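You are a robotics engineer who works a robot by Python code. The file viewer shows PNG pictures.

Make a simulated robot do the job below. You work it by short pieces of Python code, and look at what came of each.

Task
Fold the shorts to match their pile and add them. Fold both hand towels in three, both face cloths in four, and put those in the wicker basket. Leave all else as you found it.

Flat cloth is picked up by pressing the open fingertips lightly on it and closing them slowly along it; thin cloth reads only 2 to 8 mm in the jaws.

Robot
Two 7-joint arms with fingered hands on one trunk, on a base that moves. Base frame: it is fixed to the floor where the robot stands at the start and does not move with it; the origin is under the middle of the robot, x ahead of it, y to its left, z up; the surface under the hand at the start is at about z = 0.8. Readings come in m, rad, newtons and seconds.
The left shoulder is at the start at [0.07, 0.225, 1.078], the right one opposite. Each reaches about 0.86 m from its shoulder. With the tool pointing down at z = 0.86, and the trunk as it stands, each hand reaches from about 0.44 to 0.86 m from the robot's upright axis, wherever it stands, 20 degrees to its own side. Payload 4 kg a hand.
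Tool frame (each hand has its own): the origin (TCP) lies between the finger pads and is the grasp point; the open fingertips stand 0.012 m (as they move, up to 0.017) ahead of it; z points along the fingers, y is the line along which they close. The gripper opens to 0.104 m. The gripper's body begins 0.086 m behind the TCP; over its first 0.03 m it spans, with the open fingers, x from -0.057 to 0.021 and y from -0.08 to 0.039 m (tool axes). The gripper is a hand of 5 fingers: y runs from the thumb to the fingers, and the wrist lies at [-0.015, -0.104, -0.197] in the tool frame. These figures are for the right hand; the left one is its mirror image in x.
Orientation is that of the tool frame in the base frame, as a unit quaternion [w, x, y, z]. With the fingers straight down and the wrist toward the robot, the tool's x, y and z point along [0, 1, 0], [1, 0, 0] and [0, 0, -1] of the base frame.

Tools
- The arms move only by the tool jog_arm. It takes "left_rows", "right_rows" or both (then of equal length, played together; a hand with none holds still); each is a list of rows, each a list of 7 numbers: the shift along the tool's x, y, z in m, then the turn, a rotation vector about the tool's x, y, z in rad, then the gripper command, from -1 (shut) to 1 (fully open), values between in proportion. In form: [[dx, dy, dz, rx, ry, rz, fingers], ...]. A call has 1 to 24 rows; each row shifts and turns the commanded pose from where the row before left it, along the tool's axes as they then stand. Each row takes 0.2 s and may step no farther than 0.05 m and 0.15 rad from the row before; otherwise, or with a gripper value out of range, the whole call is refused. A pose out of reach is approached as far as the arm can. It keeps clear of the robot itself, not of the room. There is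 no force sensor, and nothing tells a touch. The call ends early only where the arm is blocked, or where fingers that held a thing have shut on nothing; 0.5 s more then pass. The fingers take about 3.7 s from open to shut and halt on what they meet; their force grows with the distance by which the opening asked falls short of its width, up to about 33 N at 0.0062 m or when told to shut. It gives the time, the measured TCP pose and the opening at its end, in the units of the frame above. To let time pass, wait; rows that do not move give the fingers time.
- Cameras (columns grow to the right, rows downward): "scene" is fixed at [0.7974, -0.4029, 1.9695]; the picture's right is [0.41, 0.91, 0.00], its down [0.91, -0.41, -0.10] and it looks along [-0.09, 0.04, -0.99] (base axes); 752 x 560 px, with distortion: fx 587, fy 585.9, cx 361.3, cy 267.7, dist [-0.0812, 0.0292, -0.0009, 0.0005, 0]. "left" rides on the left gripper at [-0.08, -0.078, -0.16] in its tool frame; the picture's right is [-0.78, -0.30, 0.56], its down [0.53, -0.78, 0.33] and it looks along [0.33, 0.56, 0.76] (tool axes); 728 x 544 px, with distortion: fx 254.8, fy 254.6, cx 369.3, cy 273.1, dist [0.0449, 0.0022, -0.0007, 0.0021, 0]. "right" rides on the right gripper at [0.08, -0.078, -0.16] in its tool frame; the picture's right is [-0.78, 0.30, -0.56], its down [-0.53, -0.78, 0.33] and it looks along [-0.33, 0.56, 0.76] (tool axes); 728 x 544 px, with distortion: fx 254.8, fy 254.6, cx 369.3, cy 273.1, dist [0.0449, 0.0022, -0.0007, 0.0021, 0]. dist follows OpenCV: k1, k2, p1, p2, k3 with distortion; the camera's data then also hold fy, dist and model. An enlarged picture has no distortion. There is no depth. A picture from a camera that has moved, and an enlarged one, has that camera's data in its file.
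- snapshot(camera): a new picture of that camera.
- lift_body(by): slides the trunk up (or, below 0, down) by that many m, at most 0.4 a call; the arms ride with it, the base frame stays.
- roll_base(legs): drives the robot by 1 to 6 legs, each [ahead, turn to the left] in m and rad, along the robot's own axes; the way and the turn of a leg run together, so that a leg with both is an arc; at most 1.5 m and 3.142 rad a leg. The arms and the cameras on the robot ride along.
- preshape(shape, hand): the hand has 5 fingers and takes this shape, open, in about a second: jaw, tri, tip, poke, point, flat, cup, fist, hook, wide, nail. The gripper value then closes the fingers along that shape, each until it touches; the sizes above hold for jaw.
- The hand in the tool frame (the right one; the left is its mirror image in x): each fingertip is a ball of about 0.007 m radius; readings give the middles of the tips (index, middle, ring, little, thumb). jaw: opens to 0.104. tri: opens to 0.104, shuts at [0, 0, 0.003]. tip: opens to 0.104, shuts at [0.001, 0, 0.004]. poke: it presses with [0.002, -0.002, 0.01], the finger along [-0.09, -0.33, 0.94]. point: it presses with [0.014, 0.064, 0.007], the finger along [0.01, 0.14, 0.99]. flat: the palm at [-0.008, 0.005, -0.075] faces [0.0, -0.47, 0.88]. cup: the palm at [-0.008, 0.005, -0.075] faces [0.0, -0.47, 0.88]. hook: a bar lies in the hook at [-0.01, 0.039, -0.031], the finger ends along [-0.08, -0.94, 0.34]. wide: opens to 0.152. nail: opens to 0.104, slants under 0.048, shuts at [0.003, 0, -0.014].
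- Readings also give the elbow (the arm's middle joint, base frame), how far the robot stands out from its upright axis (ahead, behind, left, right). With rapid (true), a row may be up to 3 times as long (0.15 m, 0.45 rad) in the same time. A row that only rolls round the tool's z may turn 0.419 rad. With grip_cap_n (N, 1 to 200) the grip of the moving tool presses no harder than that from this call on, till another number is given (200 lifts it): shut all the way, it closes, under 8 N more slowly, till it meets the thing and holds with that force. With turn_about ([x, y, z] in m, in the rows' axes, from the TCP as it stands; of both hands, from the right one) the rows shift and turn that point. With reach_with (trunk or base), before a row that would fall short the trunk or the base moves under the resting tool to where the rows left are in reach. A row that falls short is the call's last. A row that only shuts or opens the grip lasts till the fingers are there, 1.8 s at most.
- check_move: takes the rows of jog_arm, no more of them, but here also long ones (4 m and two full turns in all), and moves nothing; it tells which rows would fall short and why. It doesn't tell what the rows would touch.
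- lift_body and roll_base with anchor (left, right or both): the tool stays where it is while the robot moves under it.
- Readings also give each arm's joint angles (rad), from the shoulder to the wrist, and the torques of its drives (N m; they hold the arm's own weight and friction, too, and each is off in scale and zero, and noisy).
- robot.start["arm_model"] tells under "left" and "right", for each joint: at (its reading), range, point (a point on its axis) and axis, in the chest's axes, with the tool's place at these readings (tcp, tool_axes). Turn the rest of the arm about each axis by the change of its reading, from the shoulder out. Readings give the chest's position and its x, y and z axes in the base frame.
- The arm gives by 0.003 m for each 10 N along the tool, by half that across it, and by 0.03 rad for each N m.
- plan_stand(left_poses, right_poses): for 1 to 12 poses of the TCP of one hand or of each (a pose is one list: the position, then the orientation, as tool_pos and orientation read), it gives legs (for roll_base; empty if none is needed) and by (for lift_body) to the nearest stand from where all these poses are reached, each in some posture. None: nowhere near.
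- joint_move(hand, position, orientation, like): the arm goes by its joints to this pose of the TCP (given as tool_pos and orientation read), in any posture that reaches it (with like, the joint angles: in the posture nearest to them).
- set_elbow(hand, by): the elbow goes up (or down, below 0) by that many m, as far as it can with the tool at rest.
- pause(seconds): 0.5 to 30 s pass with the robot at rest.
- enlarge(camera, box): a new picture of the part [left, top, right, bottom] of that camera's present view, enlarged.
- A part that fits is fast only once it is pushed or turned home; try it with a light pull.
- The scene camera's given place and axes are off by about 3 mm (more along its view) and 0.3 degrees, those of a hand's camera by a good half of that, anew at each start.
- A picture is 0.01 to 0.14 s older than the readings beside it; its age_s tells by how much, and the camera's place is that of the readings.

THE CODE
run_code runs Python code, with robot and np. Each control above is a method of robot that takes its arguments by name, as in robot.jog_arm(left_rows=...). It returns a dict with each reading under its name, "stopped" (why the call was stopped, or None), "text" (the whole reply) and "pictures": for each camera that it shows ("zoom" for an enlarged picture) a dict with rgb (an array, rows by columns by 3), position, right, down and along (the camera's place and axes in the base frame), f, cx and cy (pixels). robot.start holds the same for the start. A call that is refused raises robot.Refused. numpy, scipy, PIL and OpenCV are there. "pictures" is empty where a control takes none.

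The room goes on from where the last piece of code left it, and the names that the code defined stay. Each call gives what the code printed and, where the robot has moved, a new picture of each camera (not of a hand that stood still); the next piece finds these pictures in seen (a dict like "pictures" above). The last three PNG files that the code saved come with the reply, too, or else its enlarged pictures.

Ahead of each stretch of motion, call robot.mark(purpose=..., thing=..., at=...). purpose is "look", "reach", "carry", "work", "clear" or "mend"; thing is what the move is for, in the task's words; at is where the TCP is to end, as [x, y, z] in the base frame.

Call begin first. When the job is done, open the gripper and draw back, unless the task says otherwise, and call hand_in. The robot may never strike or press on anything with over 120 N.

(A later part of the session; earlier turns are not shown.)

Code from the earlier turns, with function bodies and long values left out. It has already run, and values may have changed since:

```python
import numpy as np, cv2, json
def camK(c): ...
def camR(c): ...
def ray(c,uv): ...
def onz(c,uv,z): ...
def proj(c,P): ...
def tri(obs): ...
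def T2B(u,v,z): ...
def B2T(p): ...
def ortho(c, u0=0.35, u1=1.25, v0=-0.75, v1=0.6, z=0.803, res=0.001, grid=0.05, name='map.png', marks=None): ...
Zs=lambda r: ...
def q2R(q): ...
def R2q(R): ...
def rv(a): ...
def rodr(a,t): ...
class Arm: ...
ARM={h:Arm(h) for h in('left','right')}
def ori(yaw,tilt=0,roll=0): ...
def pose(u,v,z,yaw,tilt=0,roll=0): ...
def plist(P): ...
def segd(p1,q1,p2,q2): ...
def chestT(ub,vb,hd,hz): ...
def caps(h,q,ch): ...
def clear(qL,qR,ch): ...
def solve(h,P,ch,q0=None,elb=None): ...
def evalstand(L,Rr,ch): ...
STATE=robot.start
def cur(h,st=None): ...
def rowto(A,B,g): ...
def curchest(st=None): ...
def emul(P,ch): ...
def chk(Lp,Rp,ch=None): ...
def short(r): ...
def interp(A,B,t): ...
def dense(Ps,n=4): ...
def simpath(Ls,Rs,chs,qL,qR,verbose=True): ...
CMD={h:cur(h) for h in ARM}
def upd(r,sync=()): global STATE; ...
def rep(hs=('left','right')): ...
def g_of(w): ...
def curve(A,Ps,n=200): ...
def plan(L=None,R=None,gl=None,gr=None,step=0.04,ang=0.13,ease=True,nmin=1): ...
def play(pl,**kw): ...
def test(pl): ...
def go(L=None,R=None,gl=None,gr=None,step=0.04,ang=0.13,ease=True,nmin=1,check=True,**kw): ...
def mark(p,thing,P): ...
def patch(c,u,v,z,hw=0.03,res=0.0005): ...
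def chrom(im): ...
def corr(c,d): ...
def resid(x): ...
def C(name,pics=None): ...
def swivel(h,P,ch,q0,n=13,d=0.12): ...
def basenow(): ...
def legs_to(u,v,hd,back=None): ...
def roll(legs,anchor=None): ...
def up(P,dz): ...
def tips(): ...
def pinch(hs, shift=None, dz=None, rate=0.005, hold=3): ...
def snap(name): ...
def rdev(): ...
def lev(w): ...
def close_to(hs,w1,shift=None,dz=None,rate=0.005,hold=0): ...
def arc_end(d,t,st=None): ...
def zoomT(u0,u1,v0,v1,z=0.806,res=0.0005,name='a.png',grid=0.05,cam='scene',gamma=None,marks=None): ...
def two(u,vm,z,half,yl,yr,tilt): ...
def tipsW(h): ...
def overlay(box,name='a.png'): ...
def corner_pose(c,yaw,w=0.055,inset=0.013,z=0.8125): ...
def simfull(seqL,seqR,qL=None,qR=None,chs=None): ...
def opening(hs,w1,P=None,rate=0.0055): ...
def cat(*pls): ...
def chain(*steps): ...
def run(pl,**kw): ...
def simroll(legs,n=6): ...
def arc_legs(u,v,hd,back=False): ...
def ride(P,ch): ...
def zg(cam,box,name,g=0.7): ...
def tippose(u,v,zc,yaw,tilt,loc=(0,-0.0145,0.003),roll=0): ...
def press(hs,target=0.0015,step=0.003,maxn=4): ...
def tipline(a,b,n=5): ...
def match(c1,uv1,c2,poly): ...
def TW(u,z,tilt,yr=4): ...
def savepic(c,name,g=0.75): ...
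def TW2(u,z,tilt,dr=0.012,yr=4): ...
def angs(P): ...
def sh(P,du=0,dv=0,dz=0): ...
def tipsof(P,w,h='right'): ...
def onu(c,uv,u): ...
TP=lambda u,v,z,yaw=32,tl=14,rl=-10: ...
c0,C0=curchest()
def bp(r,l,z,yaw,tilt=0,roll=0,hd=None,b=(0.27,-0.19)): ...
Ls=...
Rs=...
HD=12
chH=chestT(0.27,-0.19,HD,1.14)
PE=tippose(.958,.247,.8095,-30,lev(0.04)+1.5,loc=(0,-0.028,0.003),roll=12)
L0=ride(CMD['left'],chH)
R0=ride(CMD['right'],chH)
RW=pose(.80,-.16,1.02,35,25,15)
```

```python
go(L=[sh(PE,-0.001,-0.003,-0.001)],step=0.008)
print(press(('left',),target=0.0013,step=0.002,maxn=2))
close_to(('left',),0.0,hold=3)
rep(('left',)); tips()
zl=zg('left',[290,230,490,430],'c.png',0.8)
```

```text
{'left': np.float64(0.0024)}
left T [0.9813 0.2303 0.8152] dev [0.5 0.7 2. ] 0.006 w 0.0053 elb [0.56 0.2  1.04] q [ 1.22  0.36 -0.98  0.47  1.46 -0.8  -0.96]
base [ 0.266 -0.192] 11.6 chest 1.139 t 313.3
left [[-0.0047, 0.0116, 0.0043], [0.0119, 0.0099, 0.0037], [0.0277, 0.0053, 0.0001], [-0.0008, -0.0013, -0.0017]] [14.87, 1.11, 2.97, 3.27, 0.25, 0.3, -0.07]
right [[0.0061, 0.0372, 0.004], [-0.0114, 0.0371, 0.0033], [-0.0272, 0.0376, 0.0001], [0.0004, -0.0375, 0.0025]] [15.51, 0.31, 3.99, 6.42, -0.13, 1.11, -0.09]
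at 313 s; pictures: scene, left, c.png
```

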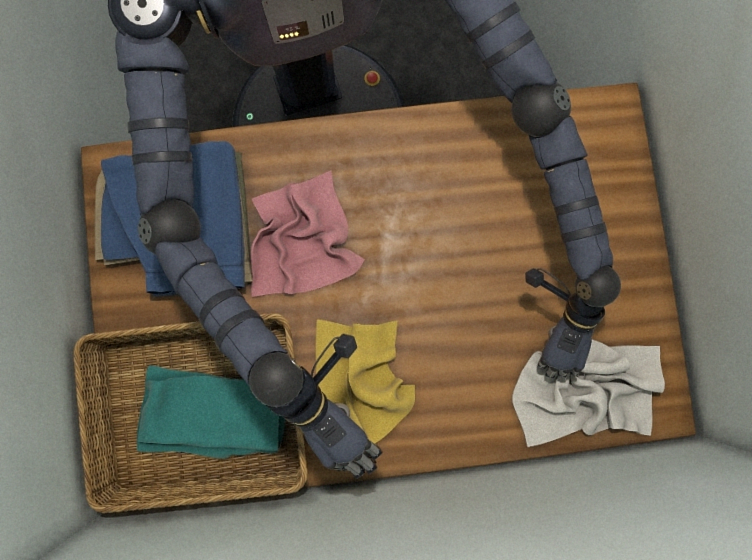

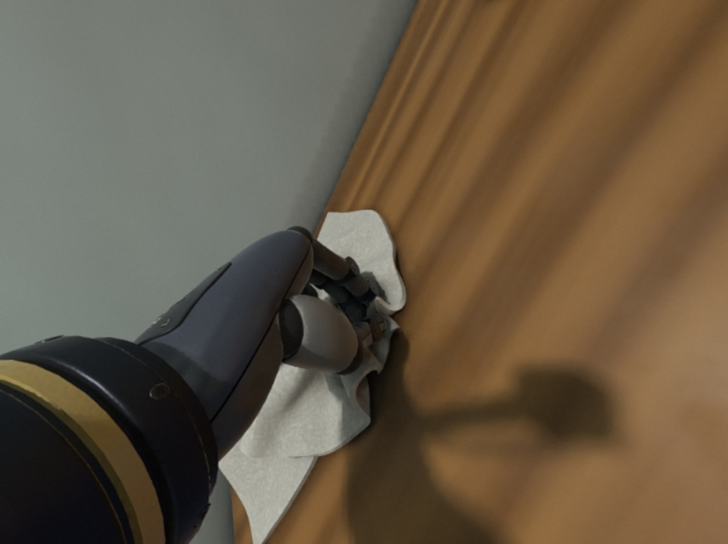

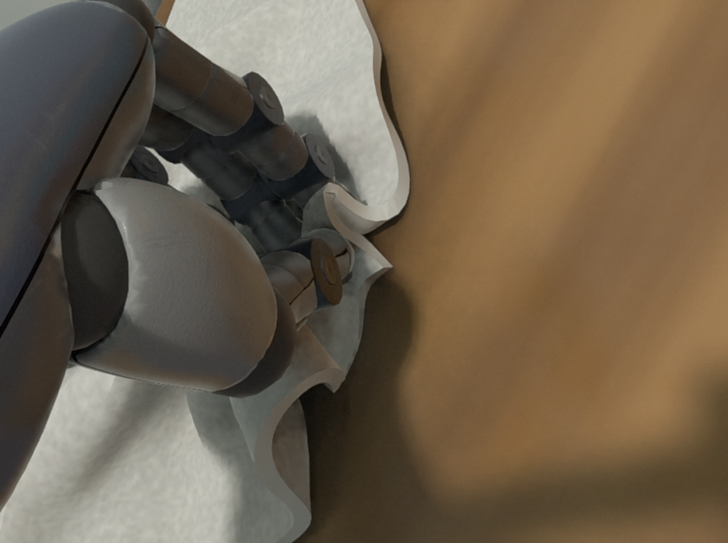

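```python
Lw=[pose(.965,.222,.89,-30,8,10),pose(.89,.20,1.09,-30,22,4),pose(.85,.19,1.27,-30,35,0)]
simfull(Lw,[CMD['right']]*3)
mark('work','white hand towel',Lw[-1])
go(L=Lw,step=[0.02,0.03,0.03])
rep(('left',))
```

```text
0 err 0.0 arm/wall/body [0.34 0.2  0.3 ] eL [0.56 0.2  1.04] eR [ 0.7  -0.41  1.06] [ 1.2  0.4 -1.   0.5  1.5 -0.8 -1. ] [ 1.3  0.3 -0.8  1.   0.9 -1.1  0.1]
1 err 0.0 arm/wall/body [0.32 0.2  0.3 ] eL [0.53 0.25 1.05] eR [ 0.7  -0.41  1.06] [ 1.2  0.5 -1.   0.8  1.4 -0.9 -0.7] [ 1.3  0.3 -0.8  1.   0.9 -1.1  0.1]
2 err 0.0 arm/wall/body [0.3  0.14 0.3 ] eL [0.47 0.32 1.1 ] eR [ 0.7  -0.41  1.06] [ 1.3  0.8 -0.9  1.4  1.5 -1.  -0.4] [ 1.3  0.3 -0.8  1.   0.9 -1.1  0.1]
3 err 0.0 arm/wall/body [0.3  0.13 0.3 ] eL [0.47 0.32 1.15] eR [ 0.7  -0.41  1.06] [ 1.6  0.8 -0.7  1.3  1.7 -1.2 -0.3] [ 1.3  0.3 -0.8  1.   0.9 -1.1  0.1]
left T [0.85   0.1915 1.2697] dev [ 0.   1.5 -0.3] 0.008 w 0.0002 elb [0.46 0.32 1.16] q [ 1.57  0.85 -0.76  1.34  1.68 -1.14 -0.26]
base [ 0.266 -0.192] 11.6 chest 1.14 t 318.3
at 318 s; pictures: scene, left
```

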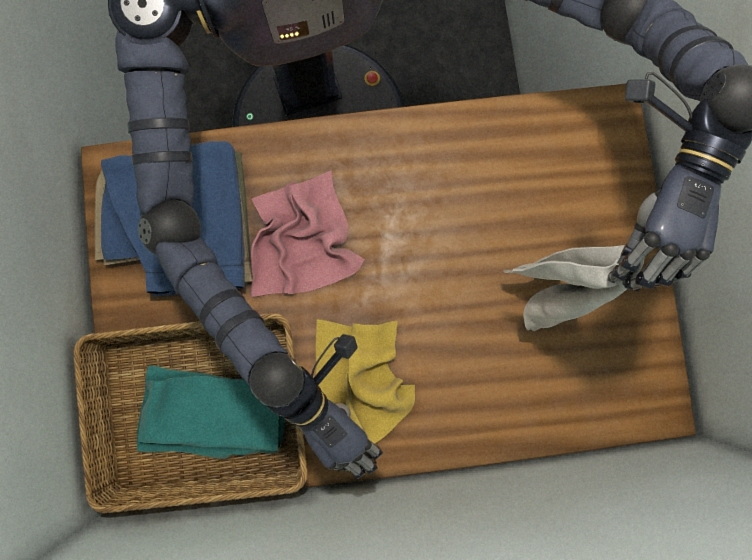

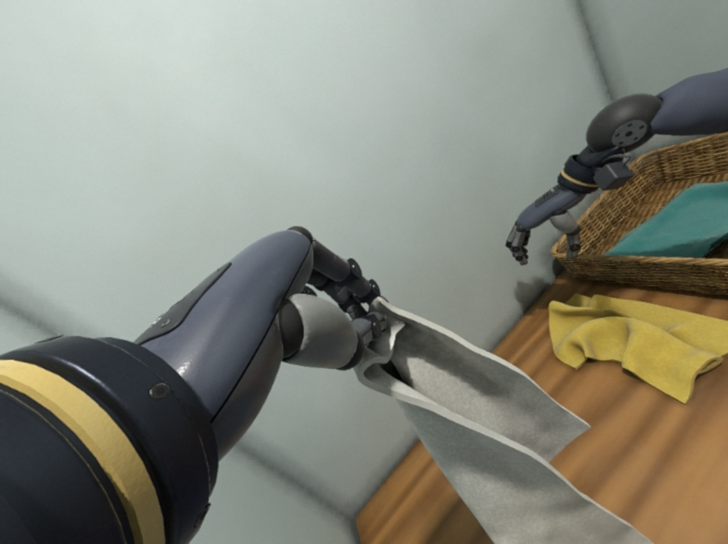

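```python
zl=zg('left',[350,270,690,544],'c.png',0.8)
zs=zg('scene',[480,205,680,355],'a.png',0.8)
tips()
```

```text
left [[-0.0065, 0.0124, 0.0054], [0.0118, 0.0097, 0.0031], [0.0279, 0.0013, 0.0001], [-0.001, -0.0009, 0.0]] [12.02, -0.86, 6.58, 2.25, 0.31, 0.95, 0.01]
right [[0.0061, 0.0372, 0.004], [-0.0114, 0.0371, 0.0033], [-0.0272, 0.0376, 0.0001], [0.0004, -0.0375, 0.0025]] [15.37, 0.45, 3.71, 6.33, -0.15, 1.09, -0.1]
at 321 s; pictures: c.png, a.png
```

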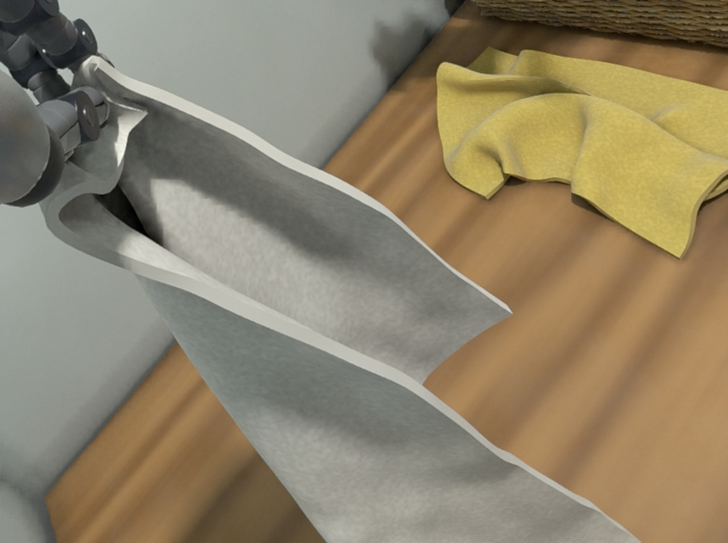

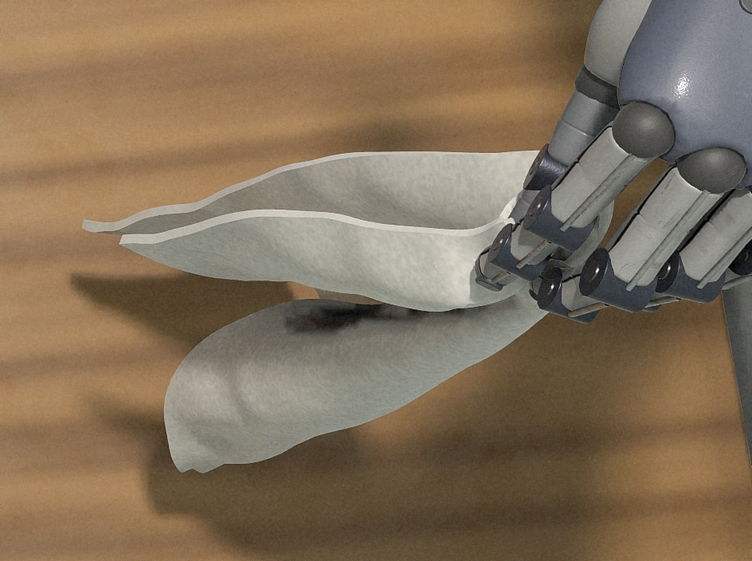

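```python
def curve3(c1,pts1,c2,poly2):
    poly=np.array(poly2,float); dense=np.concatenate([np.linspace(a,b,40) for a,b in zip(poly[:-1],poly[1:])])
    out=[]
    for a in pts1:
        best=min(((sum(tri([(c1,a),(c2,tuple(b))])[1]),tuple(b)) for b in dense),key=lambda x:x[0])
        p,e=tri([(c1,a),(c2,best[1])]); out.append((B2T(p).round(3).tolist(),e[0],np.round(best[1]).tolist()))
    return out
p,e=tri([(zl,(511,312)),(zs,(121,239))]); print('F',B2T(p).round(3),e)
print('short edge'); 
for o in curve3(zl,[(200,115),(300,168),(380,208),(440,262),(480,290)],zs,[(121,239),(160,237),(200,226),(245,213),(310,214),(370,224),(440,231),(500,226)]): print(o)
print('far long edge')
for o in curve3(zl,[(490,326),(455,352),(425,382)],zs,[(121,243),(160,265),(200,277),(280,283),(340,296),(440,311)]): print(o)
print('near long edge')
for o in curve3(zl,[(200,292),(300,335),(410,384),(500,455),(580,498),(635,538)],zs,[(84,226),(110,226),(150,212),(195,206),(240,186),(290,165),(350,155),(440,155),(530,151)]): print(o)
print('cams',B2T(zl['position']).round(3),B2T(zs['position']).round(3))
zr=snap('right'); savepic(zr,'b.png')
```

```text
F [0.822 0.117 1.053] [0.0004, 0.0004]
short edge
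([0.84, 0.165, 1.237], 0.0001, [402.0, 227.0])
([0.83, 0.15, 1.195], 0.0001, [313.0, 215.0])
([0.824, 0.136, 1.156], 0.0, [240.0, 214.0])
([0.825, 0.129, 1.107], 0.0, [185.0, 230.0])
([0.824, 0.121, 1.075], 0.0001, [145.0, 238.0])
far long edge
([0.828, 0.126, 1.046], 0.0, [138.0, 253.0])
([0.837, 0.145, 1.037], 0.0, [177.0, 270.0])
([0.843, 0.165, 1.031], 0.0001, [221.0, 279.0])
near long edge
([0.815, 0.209, 1.207], 0.0, [482.0, 153.0])
([0.809, 0.195, 1.167], 0.0001, [396.0, 155.0])
([0.803, 0.178, 1.114], 0.0001, [302.0, 163.0])
([0.806, 0.168, 1.03], 0.0, [216.0, 197.0])
([0.806, 0.151, 0.954], 0.0001, [133.0, 218.0])
([0.803, 0.142, 0.896], 0.0001, [84.0, 226.0])
cams [0.674 0.2   1.357] [ 0.883 -0.134  1.971]
at 321 s; pictures: b.png
```

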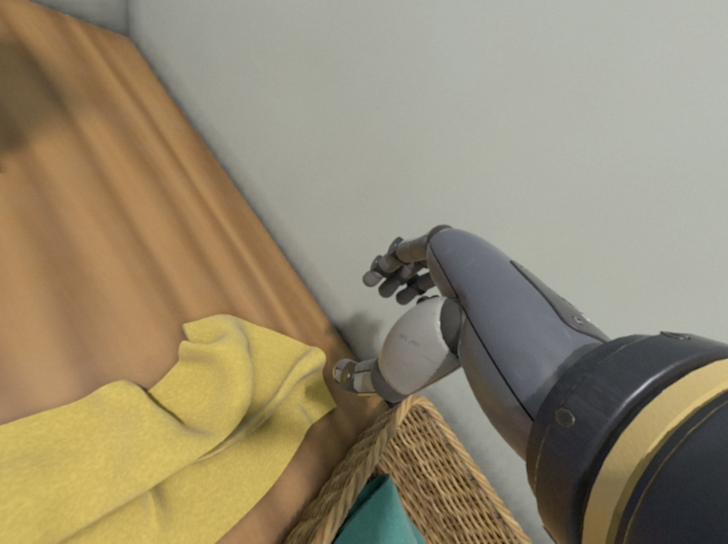

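```python
for yaw,tl,rl in((-15,0,60),(-10,0,55),(-20,0,65)):
    PF=pose(.831,.139,1.064,yaw,tl,rl); pre=(PF[0]-0.075*PF[1][:,2],PF[1])
    print(yaw,rl,tipsof(PF,0.045),B2T(pre[0]).round(3))
    simfull([CMD['left']]*2,[pre,PF]); print(test(plan(None,[pre,PF])))
```

```text
-15 60 {'thumb': [0.802, 0.149, 1.062], 'index': [0.861, 0.138, 1.067], 'mid': [0.859, 0.129, 1.052], 'ring': [0.857, 0.118, 1.04], 'cam': [0.73, 0.064, 1.213], 'wrist': [0.684, -0.006, 1.15]} [0.814 0.076 1.102]
0 err 0.0 arm/wall/body [0.34 0.14 0.3 ] eL [0.46 0.32 1.16] eR [ 0.7  -0.41  1.06] [ 1.6  0.9 -0.8  1.3  1.7 -1.1 -0.3] [ 1.3  0.3 -0.8  1.   0.9 -1.1  0.1]
1 err 0.0 arm/wall/body [0.18 0.14 0.2 ] eL [0.46 0.32 1.16] eR [ 0.63 -0.28  0.96] [ 1.6  0.9 -0.8  1.3  1.7 -1.1 -0.3] [ 1.  -0.1 -0.8  1.8  0.  -1.5  1.8]
2 err 0.0 arm/wall/body [0.15 0.14 0.19] eL [0.46 0.32 1.16] eR [ 0.62 -0.25  0.97] [ 1.6  0.9 -0.8  1.3  1.7 -1.1 -0.3] [ 1.  -0.2 -0.8  1.5 -0.  -1.3  1.8]
[]
-10 55 {'thumb': [0.801, 0.147, 1.062], 'index': [0.861, 0.14, 1.067], 'mid': [0.86, 0.131, 1.053], 'ring': [0.858, 0.118, 1.041], 'cam': [0.739, 0.069, 1.221], 'wrist': [0.699, -0.01, 1.165]} [0.82  0.078 1.107]
0 err 0.0 arm/wall/body [0.34 0.14 0.3 ] eL [0.46 0.32 1.16] eR [ 0.7  -0.41  1.06] [ 1.6  0.9 -0.8  1.3  1.7 -1.1 -0.3] [ 1.3  0.3 -0.8  1.   0.9 -1.1  0.1]
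1 err 0.0 arm/wall/body [0.17 0.14 0.22] eL [0.46 0.32 1.16] eR [ 0.65 -0.29  0.99] [ 1.6  0.9 -0.8  1.3  1.7 -1.1 -0.3] [ 1.  -0.1 -0.7  1.7  0.2 -1.5  1.7]
2 err 0.0 arm/wall/body [0.14 0.14 0.2 ] eL [0.46 0.32 1.16] eR [ 0.64 -0.26  0.99] [ 1.6  0.9 -0.8  1.3  1.7 -1.1 -0.3] [ 1.  -0.2 -0.8  1.5  0.1 -1.3  1.7]
[]
-20 65 {'thumb': [0.803, 0.152, 1.063], 'index': [0.861, 0.135, 1.068], 'mid': [0.858, 0.128, 1.052], 'ring': [0.856, 0.117, 1.039], 'cam': [0.72, 0.061, 1.204], 'wrist': [0.67, 0.001, 1.134]} [0.808 0.075 1.096]
0 err 0.0 arm/wall/body [0.34 0.14 0.3 ] eL [0.46 0.32 1.16] eR [ 0.7  -0.41  1.06] [ 1.6  0.9 -0.8  1.3  1.7 -1.1 -0.3] [ 1.3  0.3 -0.8  1.   0.9 -1.1  0.1]
1 err 0.0 arm/wall/body [0.19 0.14 0.18] eL [0.46 0.32 1.16] eR [ 0.61 -0.28  0.94] [ 1.6  0.9 -0.8  1.3  1.7 -1.1 -0.3] [ 0.9 -0.2 -0.8  1.8 -0.1 -1.5  1.9]
2 err 0.0 arm/wall/body [0.16 0.14 0.17] eL [0.46 0.32 1.16] eR [ 0.6  -0.24  0.95] [ 1.6  0.9 -0.8  1.3  1.7 -1.1 -0.3] [ 0.9 -0.3 -0.8  1.5 -0.2 -1.3  1.9]
[]
at 321 s; pictures: scene
```

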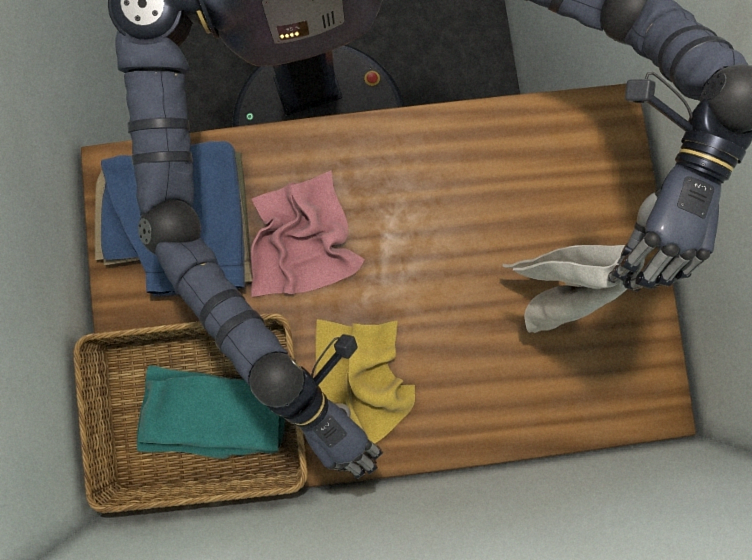

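```python
PF=pose(.831,.139,1.064,-10,0,55); pre=(PF[0]-0.07*PF[1][:,2],PF[1])
mark('reach','white hand towel',PF)
go(R=[pre,PF],gr=[g_of(0.036),g_of(0.036)],step=[0.04,0.02])
rep(('right',))
zr=zg('right',[270,200,470,400],'b.png',0.8)
zs=zg('scene',[440,205,640,355],'a.png',0.8)
```

```text
right T [0.8303 0.1404 1.0638] dev [-0.7  1.4 -0.2] 0.004 w 0.037 elb [ 0.69 -0.3   1.06] q [ 1.31 -0.03 -1.18  1.47  0.39 -1.24  2.11]
base [ 0.266 -0.192] 11.6 chest 1.141 t 325.8
at 326 s; pictures: scene, right, b.png, a.png
```

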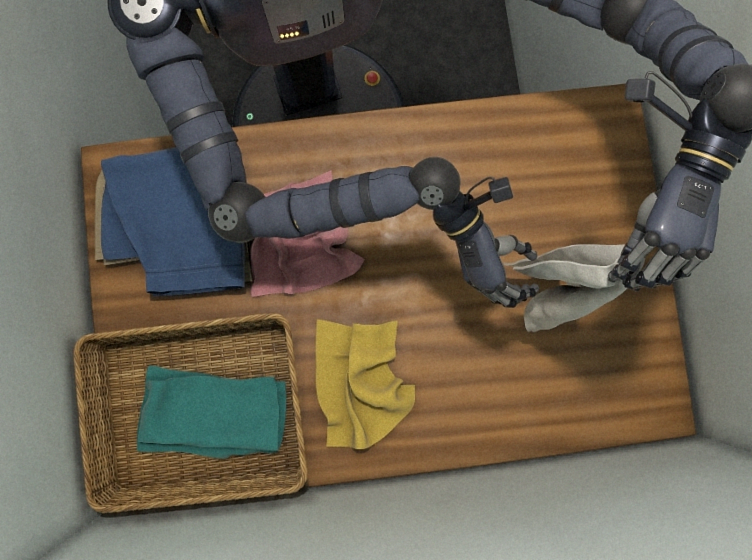

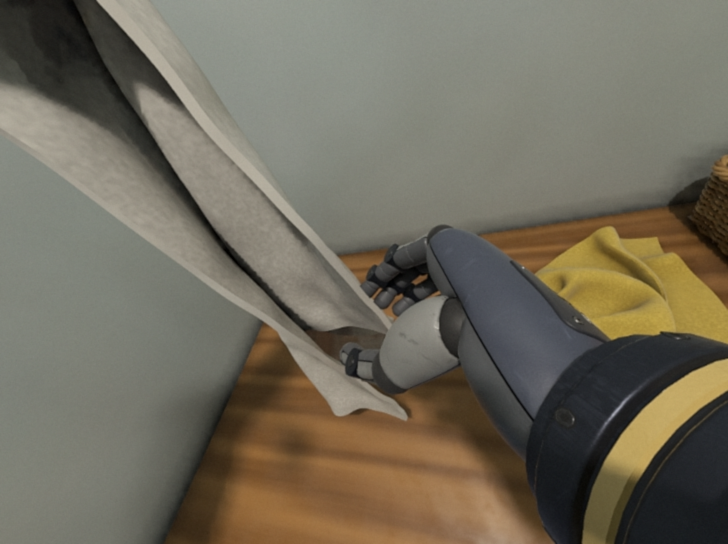

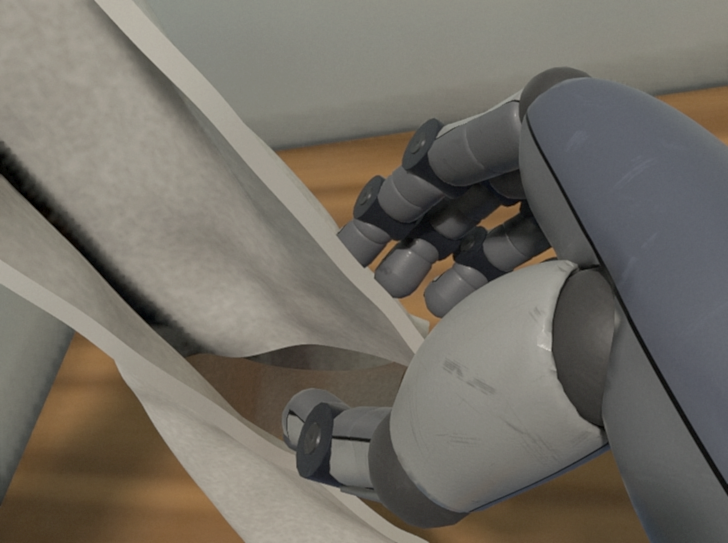

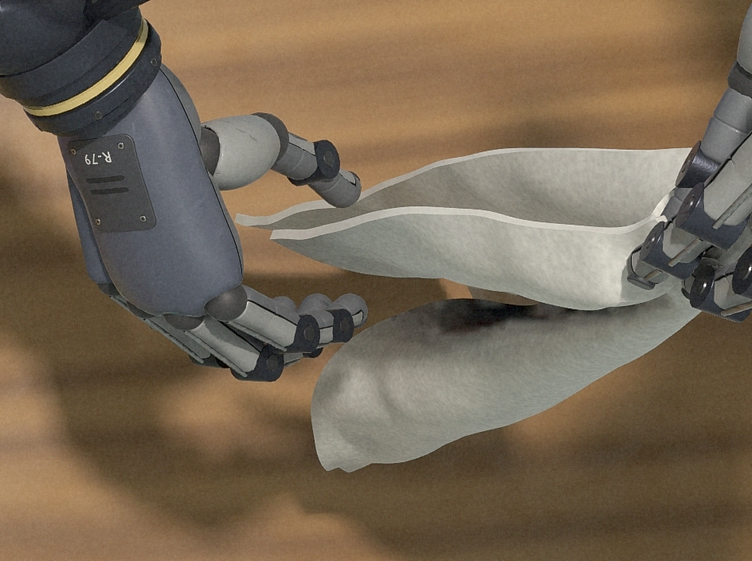

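```python
play({'right':[(CMD['right'],-1.0)]*2})
rep(('right',)); tips()
LAM=15; dl=np.array([np.cos(np.radians(LAM)),np.sin(np.radians(LAM))]); nl=np.array([-dl[1],dl[0]]); O=np.array([1.02,0.197])
def ln(s,l,z,yaw,tilt=0,roll=0):
    p=O-s*dl+l*nl; return pose(p[0],p[1],z,LAM+yaw,tilt,roll)
Lw=[pose(.885,.235,1.285,-28,35,6),ln(.03,.09,1.29,-35,36,12),ln(0.0,.09,1.245,-35,36,12),ln(.19,.09,1.05,-30,25,12),ln(.385,.09,.855,-25,18,10)]
Rw=[pose(.905,.085,1.17,0,20,35),ln(.03,-.115,1.29,8,44,8),ln(0.0,-.115,1.245,8,44,6),ln(.19,-.115,1.05,8,35,5),ln(.385,-.115,.855,8,30,5)]
simfull(Lw,Rw); print(test(plan(Lw,Rw)))
print([round(float(np.linalg.norm(a[0]-b[0])),3) for a,b in zip([CMD['left']]+Lw,[CMD['right']]+Rw)])
```

```text
right T [0.8305 0.1406 1.0637] dev [-0.5  1.6 -0.3] 0.004 w 0.0 elb [ 0.69 -0.3   1.06] q [ 1.31 -0.03 -1.18  1.47  0.39 -1.24  2.11]
base [ 0.266 -0.192] 11.6 chest 1.141 t 328.6
left [[-0.0065, 0.0124, 0.0054], [0.0118, 0.0097, 0.0031], [0.0279, 0.0013, 0.0001], [-0.0001, -0.0008, -0.0002]] [12.58, -0.55, 7.17, 1.46, 0.32, 1.01, -0.08]
right [[0.0072, 0.0039, 0.0038], [-0.0145, 0.0022, 0.0029], [-0.0285, 0.0003, 0.0005], [-0.0036, -0.0053, 0.0017]] [12.26, -1.5, 5.48, 4.08, -0.84, 0.57, -0.17]
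0 err 0.0 arm/wall/body [0.14 0.14 0.25] eL [0.46 0.32 1.16] eR [ 0.69 -0.3   1.06] [ 1.6  0.9 -0.8  1.3  1.7 -1.1 -0.3] [ 1.3 -0.  -1.2  1.5  0.4 -1.2  2.1]
1 err 0.0 arm/wall/body [0.13 0.14 0.26] eL [0.48 0.31 1.17] eR [ 0.7  -0.33  1.17] [ 1.7  0.8 -0.8  1.1  1.6 -1.1 -0.4] [ 1.6  0.  -1.2  1.3  0.6 -1.2  1.6]
2 err 0.0 arm/wall/body [0.11 0.14 0.24] eL [0.52 0.27 1.21] eR [ 0.67 -0.27  1.24] [ 1.8  0.6 -0.9  0.8  1.4 -1.  -0.5] [ 1.9 -0.2 -1.3  0.6  0.8 -0.7  0.8]
3 err 0.0 arm/wall/body [0.11 0.14 0.22] eL [0.54 0.25 1.19] eR [ 0.65 -0.23  1.22] [ 1.7  0.5 -0.9  0.7  1.4 -0.9 -0.6] [ 1.8 -0.3 -1.3  0.3  0.8 -0.6  0.7]
4 err 0.0 arm/wall/body [0.08 0.09 0.26] eL [0.36 0.36 1.1 ] eR [ 0.71 -0.38  1.12] [ 1.2  1.2 -1.   1.9  1.1 -0.8  0.3] [ 1.5  0.2 -1.5  1.7  0.3 -1.2  1.4]
5 err 0.0 arm/wall/body [0.06 0.09 0.11] eL [0.24 0.37 1.13] eR [ 0.68 -0.38  1.  ] [ 0.6  1.6 -1.2  2.4  0.  -0.7  1.2] [ 1.1  0.2 -1.8  2.1 -0.1 -1.7  1.8]
[]
[0.213, 0.19, 0.205, 0.205, 0.205, 0.205]
at 329 s; pictures: scene, right
```

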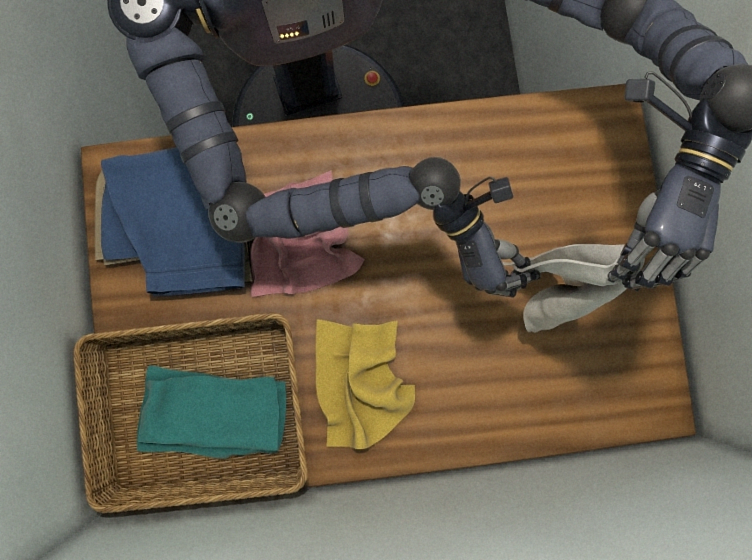

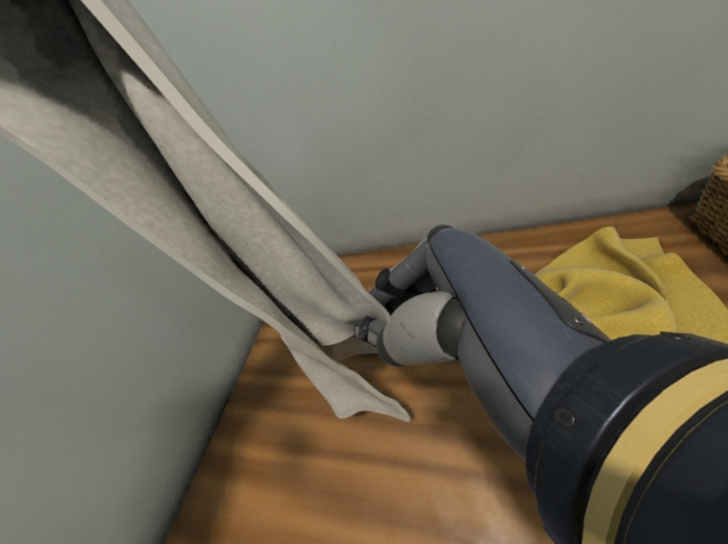

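```python
Lw=[pose(.885,.235,1.285,-28,35,6),ln(.04,.09,1.275,-35,36,12)]
Rw=[pose(.905,.085,1.17,0,20,35),ln(.04,-.115,1.275,8,44,8)]
mark('work','white hand towel',Lw[-1])
go(L=Lw,R=Rw,step=0.03)
rep()
zs=zg('scene',[400,230,752,500],'a.png',0.8)
```

```text
left T [0.9573 0.2737 1.2748] dev [-0.8  0.1 -0.2] 0.003 w 0.0 elb [0.51 0.28 1.19] q [ 1.7   0.64 -0.85  0.91  1.39 -0.98 -0.41]
right T [1.0099 0.0777 1.2753] dev [-1.2  2.2  0.3] 0.002 w 0.0 elb [ 0.68 -0.29  1.24] q [ 1.88 -0.06 -1.42  0.76  0.78 -0.72  0.97]
base [ 0.266 -0.192] 11.6 chest 1.139 t 331.8
at 332 s; pictures: scene, right, left, a.png
```

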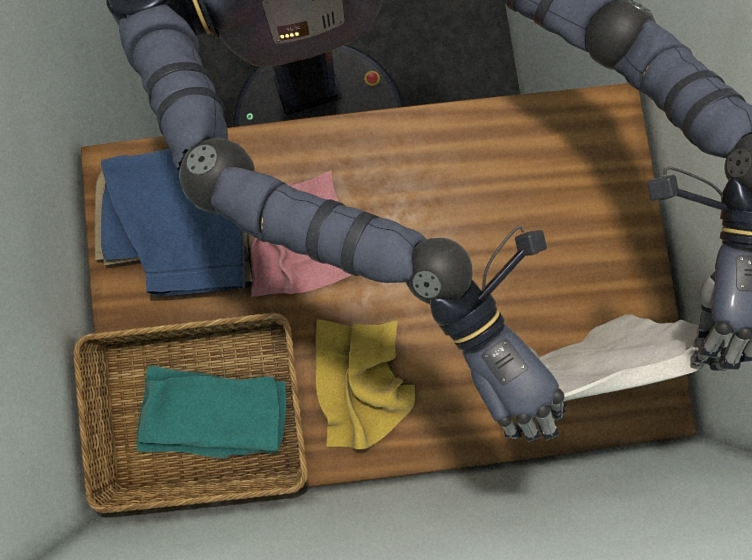

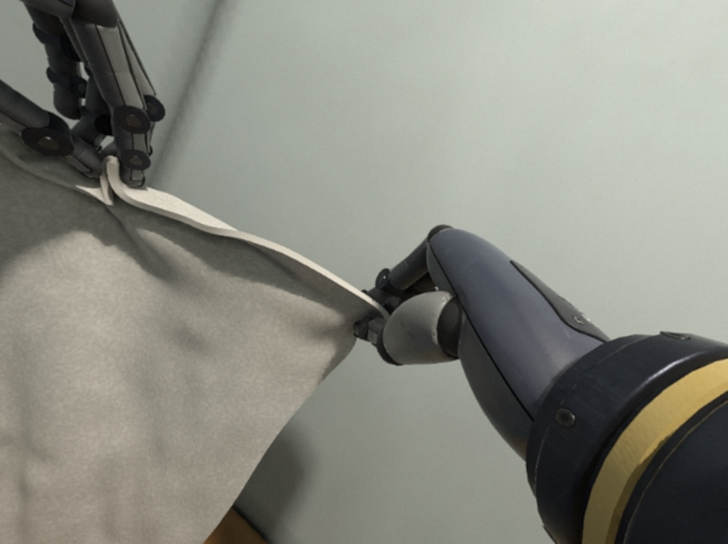

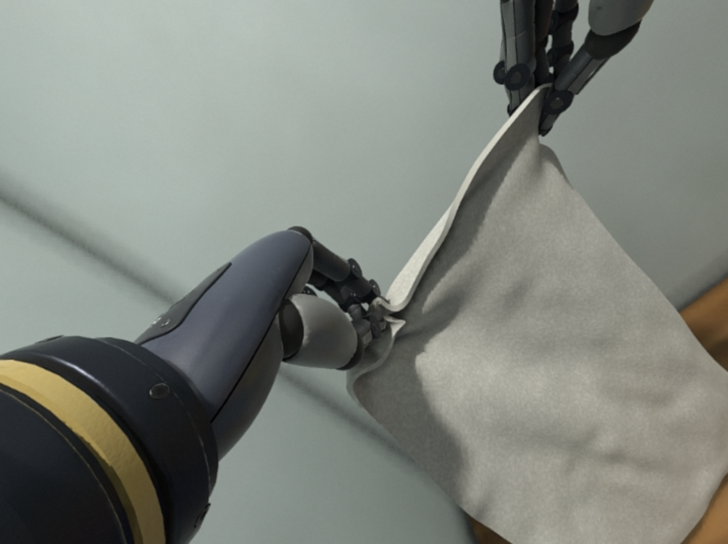

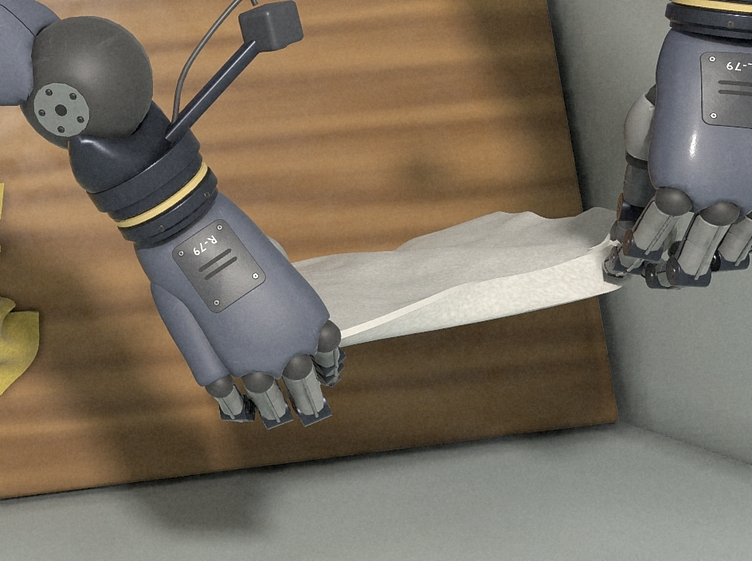

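```python
Lw=[ln(0.005,.09,1.24,-35,36,12),ln(0.02,.09,1.205,-35,35,12),ln(.195,.09,1.035,-30,25,12),ln(.385,.09,.862,-25,16,10)]
Rw=[ln(0.005,-.115,1.243,8,46,6),ln(0.02,-.115,1.208,8,45,6),ln(.195,-.115,1.037,8,36,5),ln(.385,-.115,.862,8,30,5)]
simfull(Lw,Rw)
mark('work','white hand towel',Lw[-1])
go(L=Lw,R=Rw,step=[0.018,0.018,0.025,0.025])
rep()
zs=zoomT(0.5,1.15,-0.15,0.45,z=0.805,res=0.0009,name='a.png',gamma=0.9)
```

```text
0 err 0.0 arm/wall/body [0.11 0.15 0.25] eL [0.51 0.28 1.19] eR [ 0.67 -0.29  1.24] [ 1.7  0.6 -0.9  0.9  1.4 -1.  -0.4] [ 1.9 -0.1 -1.4  0.7  0.8 -0.7  1. ]
1 err 0.0 arm/wall/body [0.11 0.14 0.23] eL [0.53 0.26 1.18] eR [ 0.67 -0.26  1.22] [ 1.7  0.6 -0.8  0.7  1.4 -0.9 -0.6] [ 1.8 -0.2 -1.4  0.5  0.7 -0.6  0.9]
2 err 0.0 arm/wall/body [0.11 0.14 0.24] eL [0.52 0.28 1.15] eR [ 0.68 -0.29  1.21] [ 1.6  0.7 -0.9  0.9  1.4 -0.9 -0.5] [ 1.8 -0.1 -1.5  0.8  0.6 -0.7  1.1]
3 err 0.0 arm/wall/body [0.08 0.09 0.27] eL [0.35 0.36 1.09] eR [ 0.71 -0.38  1.14] [ 1.1  1.2 -0.9  1.9  1.  -0.8  0.3] [ 1.6  0.2 -1.6  1.7  0.3 -1.2  1.6]
4 err 0.0 arm/wall/body [0.06 0.09 0.11] eL [0.24 0.37 1.13] eR [ 0.69 -0.37  1.03] [ 0.6  1.6 -1.1  2.4  0.2 -0.7  1.1] [ 1.3  0.2 -1.9  2.1 -0.  -1.7  1.9]
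left T [0.6244 0.1854 0.8631] dev [-0.4  1.1  1.1] 0.007 w 0.0 elb [0.24 0.37 1.13] q [ 0.64  1.57 -1.16  2.43  0.18 -0.69  1.13]
right T [ 0.6768 -0.0123  0.8622] dev [-1.1  1.4  0.2] 0.003 w 0.0 elb [ 0.69 -0.37  1.03] q [ 1.24  0.16 -1.88  2.11 -0.05 -1.69  1.84]
base [ 0.266 -0.192] 11.6 chest 1.14 t 340.2
at 340 s; pictures: scene, right, left, a.png
```

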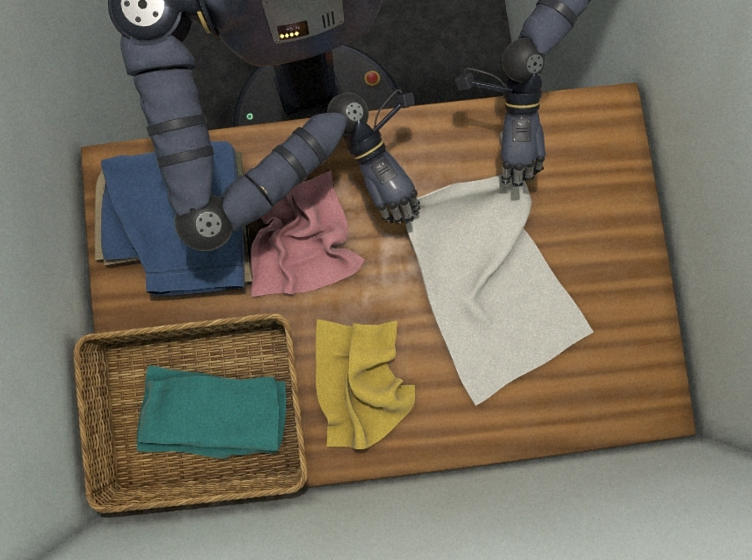

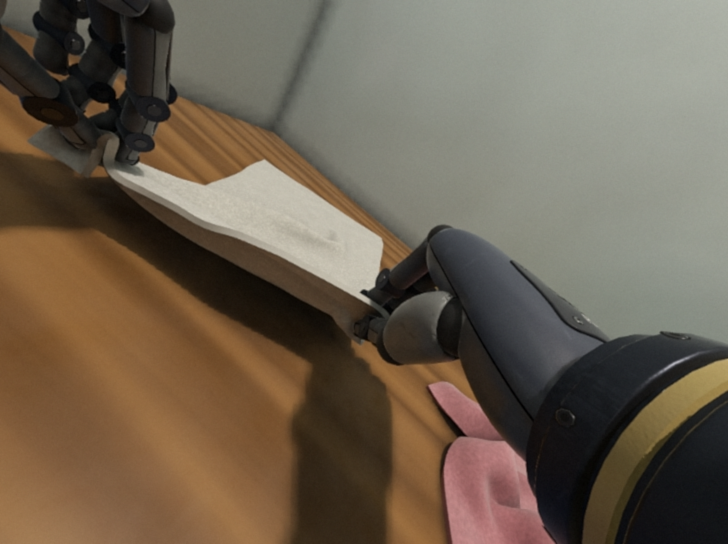

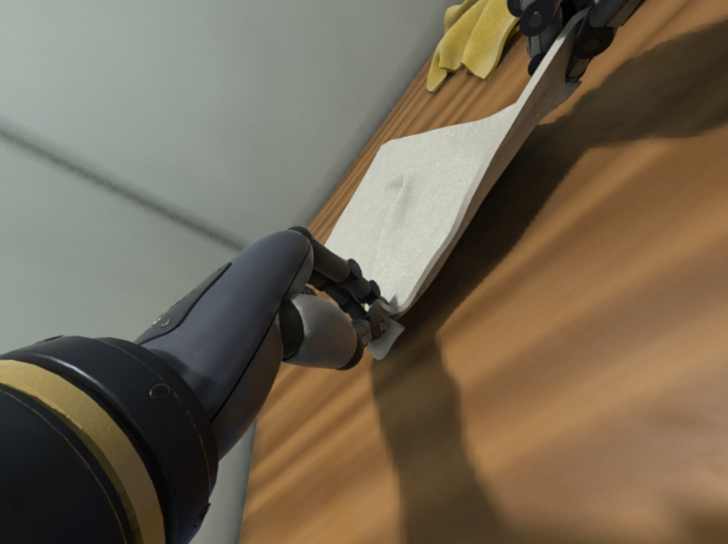

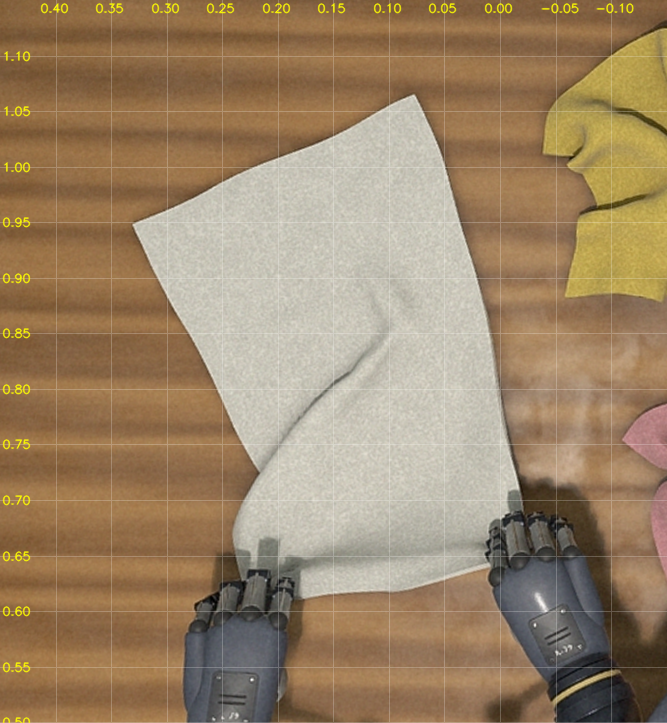

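```python
hs=('left','right')
mark('clear','white hand towel',pose(.76,.21,.93,0))
Lm=pose(.72,.215,.935,8,10,4);Rm=pose(.79,.0,.935,28,12,2)
pl=chain(lambda:opening(hs,0.04),lambda:plan([sh(CMD['left'],0.01,0,0.04),Lm],[sh(CMD['right'],0.01,0,0.04),Rm],gl=[g_of(.05),g_of(.06)],gr=[g_of(.05),g_of(.06)],step=0.035))
run(pl)
rep()
zs=zoomT(0.5,1.15,-0.15,0.45,z=0.805,res=0.0009,name='a.png',gamma=0.9)
```

```text
left T [0.7195 0.217  0.936 ] dev [-0.5  2.   1. ] 0.005 w 0.0582 elb [0.32 0.37 1.08] q [ 0.93  1.26 -0.94  2.17  0.78 -1.16  0.86]
right T [0.7891 0.002  0.9347] dev [-0.9  2.  -0.3] 0.003 w 0.0587 elb [ 0.71 -0.39  1.11] q [ 1.46  0.25 -1.56  1.8   0.64 -1.32  1.38]
base [ 0.266 -0.192] 11.6 chest 1.14 t 344.3
at 344 s; pictures: scene, right, left, a.png
```

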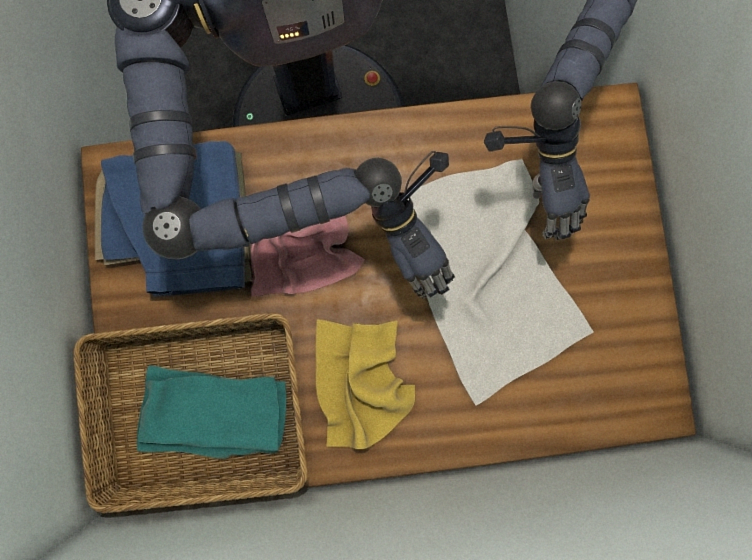

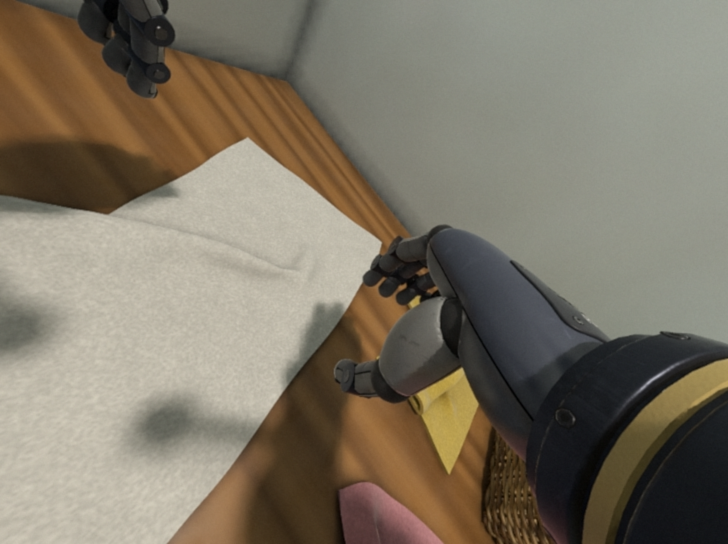

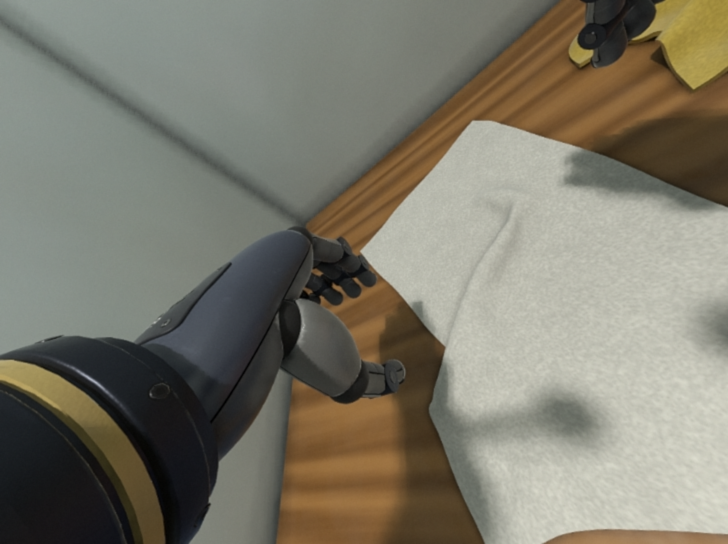

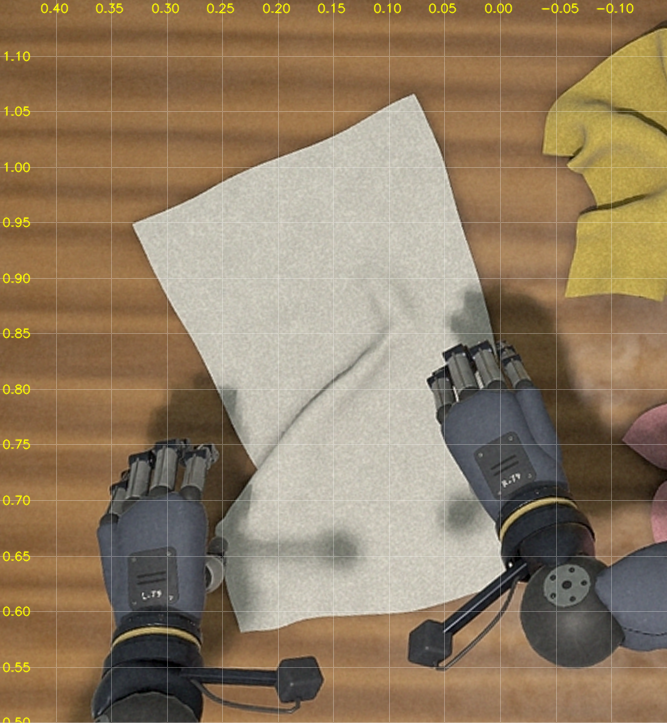

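```python
w=0.058
PL=pose(.826,.2355,.8128,20,lev(w),-5);PR=pose(.910,.0535,.8128,28,lev(w),5)
print(tipsof(PL,w,'left'),tipsof(PR,w))
Lw=[up(PL,0.04),PL];Rw=[up(PR,0.04),PR]
simfull(Lw,Rw)
mark('reach','white hand towel',PL)
go(L=Lw,R=Rw,gl=g_of(w),gr=g_of(w),step=[0.035,0.013])
print(press(('left','right'),target=0.0014,step=0.002,maxn=2))
rep()
zl=zg('left',[270,200,520,450],'c.png',0.9)
zr=zg('right',[220,200,470,450],'b.png',0.9)
```

```text
{'thumb': [0.791, 0.223, 0.809], 'index': [0.862, 0.242, 0.81], 'mid': [0.856, 0.258, 0.809], 'ring': [0.851, 0.274, 0.811], 'cam': [0.771, 0.145, 0.977], 'wrist': [0.712, 0.228, 1.005]} {'thumb': [0.877, 0.036, 0.809], 'index': [0.939, 0.076, 0.81], 'mid': [0.947, 0.061, 0.809], 'ring': [0.956, 0.046, 0.811], 'cam': [0.806, 0.073, 0.977], 'wrist': [0.829, -0.026, 1.005]}
0 err 0.0 arm/wall/body [0.05 0.09 0.25] eL [0.32 0.37 1.08] eR [ 0.71 -0.4   1.11] [ 0.9  1.3 -0.9  2.2  0.8 -1.2  0.9] [ 1.5  0.3 -1.6  1.8  0.6 -1.3  1.4]
1 err 0.0 arm/wall/body [0.03 0.1  0.26] eL [0.42 0.32 1.02] eR [ 0.69 -0.3   1.08] [ 1.   0.9 -1.   1.6  0.8 -1.1  0.8] [ 1.4 -0.  -1.5  0.9  1.  -0.9  0.9]
2 err 0.0 arm/wall/body [0.03 0.13 0.25] eL [0.41 0.32 1.01] eR [ 0.68 -0.3   1.06] [ 0.9  0.9 -1.   1.6  0.7 -1.   0.9] [ 1.3 -0.1 -1.6  0.9  0.9 -0.9  0.9]
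{'left': np.float64(0.0024), 'right': np.float64(0.0022)}
left T [0.8258 0.237  0.8152] dev [-0.2  1.5  2.4] 0.004 w 0.057 elb [0.41 0.32 1.01] q [ 0.91  0.89 -1.02  1.57  0.74 -1.03  0.85]
right T [0.9094 0.0549 0.815 ] dev [-0.6  1.4  2.2] 0.005 w 0.0575 elb [ 0.68 -0.3   1.06] q [ 1.31 -0.05 -1.55  0.87  0.9  -0.87  0.88]
base [ 0.266 -0.192] 11.6 chest 1.14 t 346.6
at 347 s; pictures: scene, right, left, c.png, b.png
```

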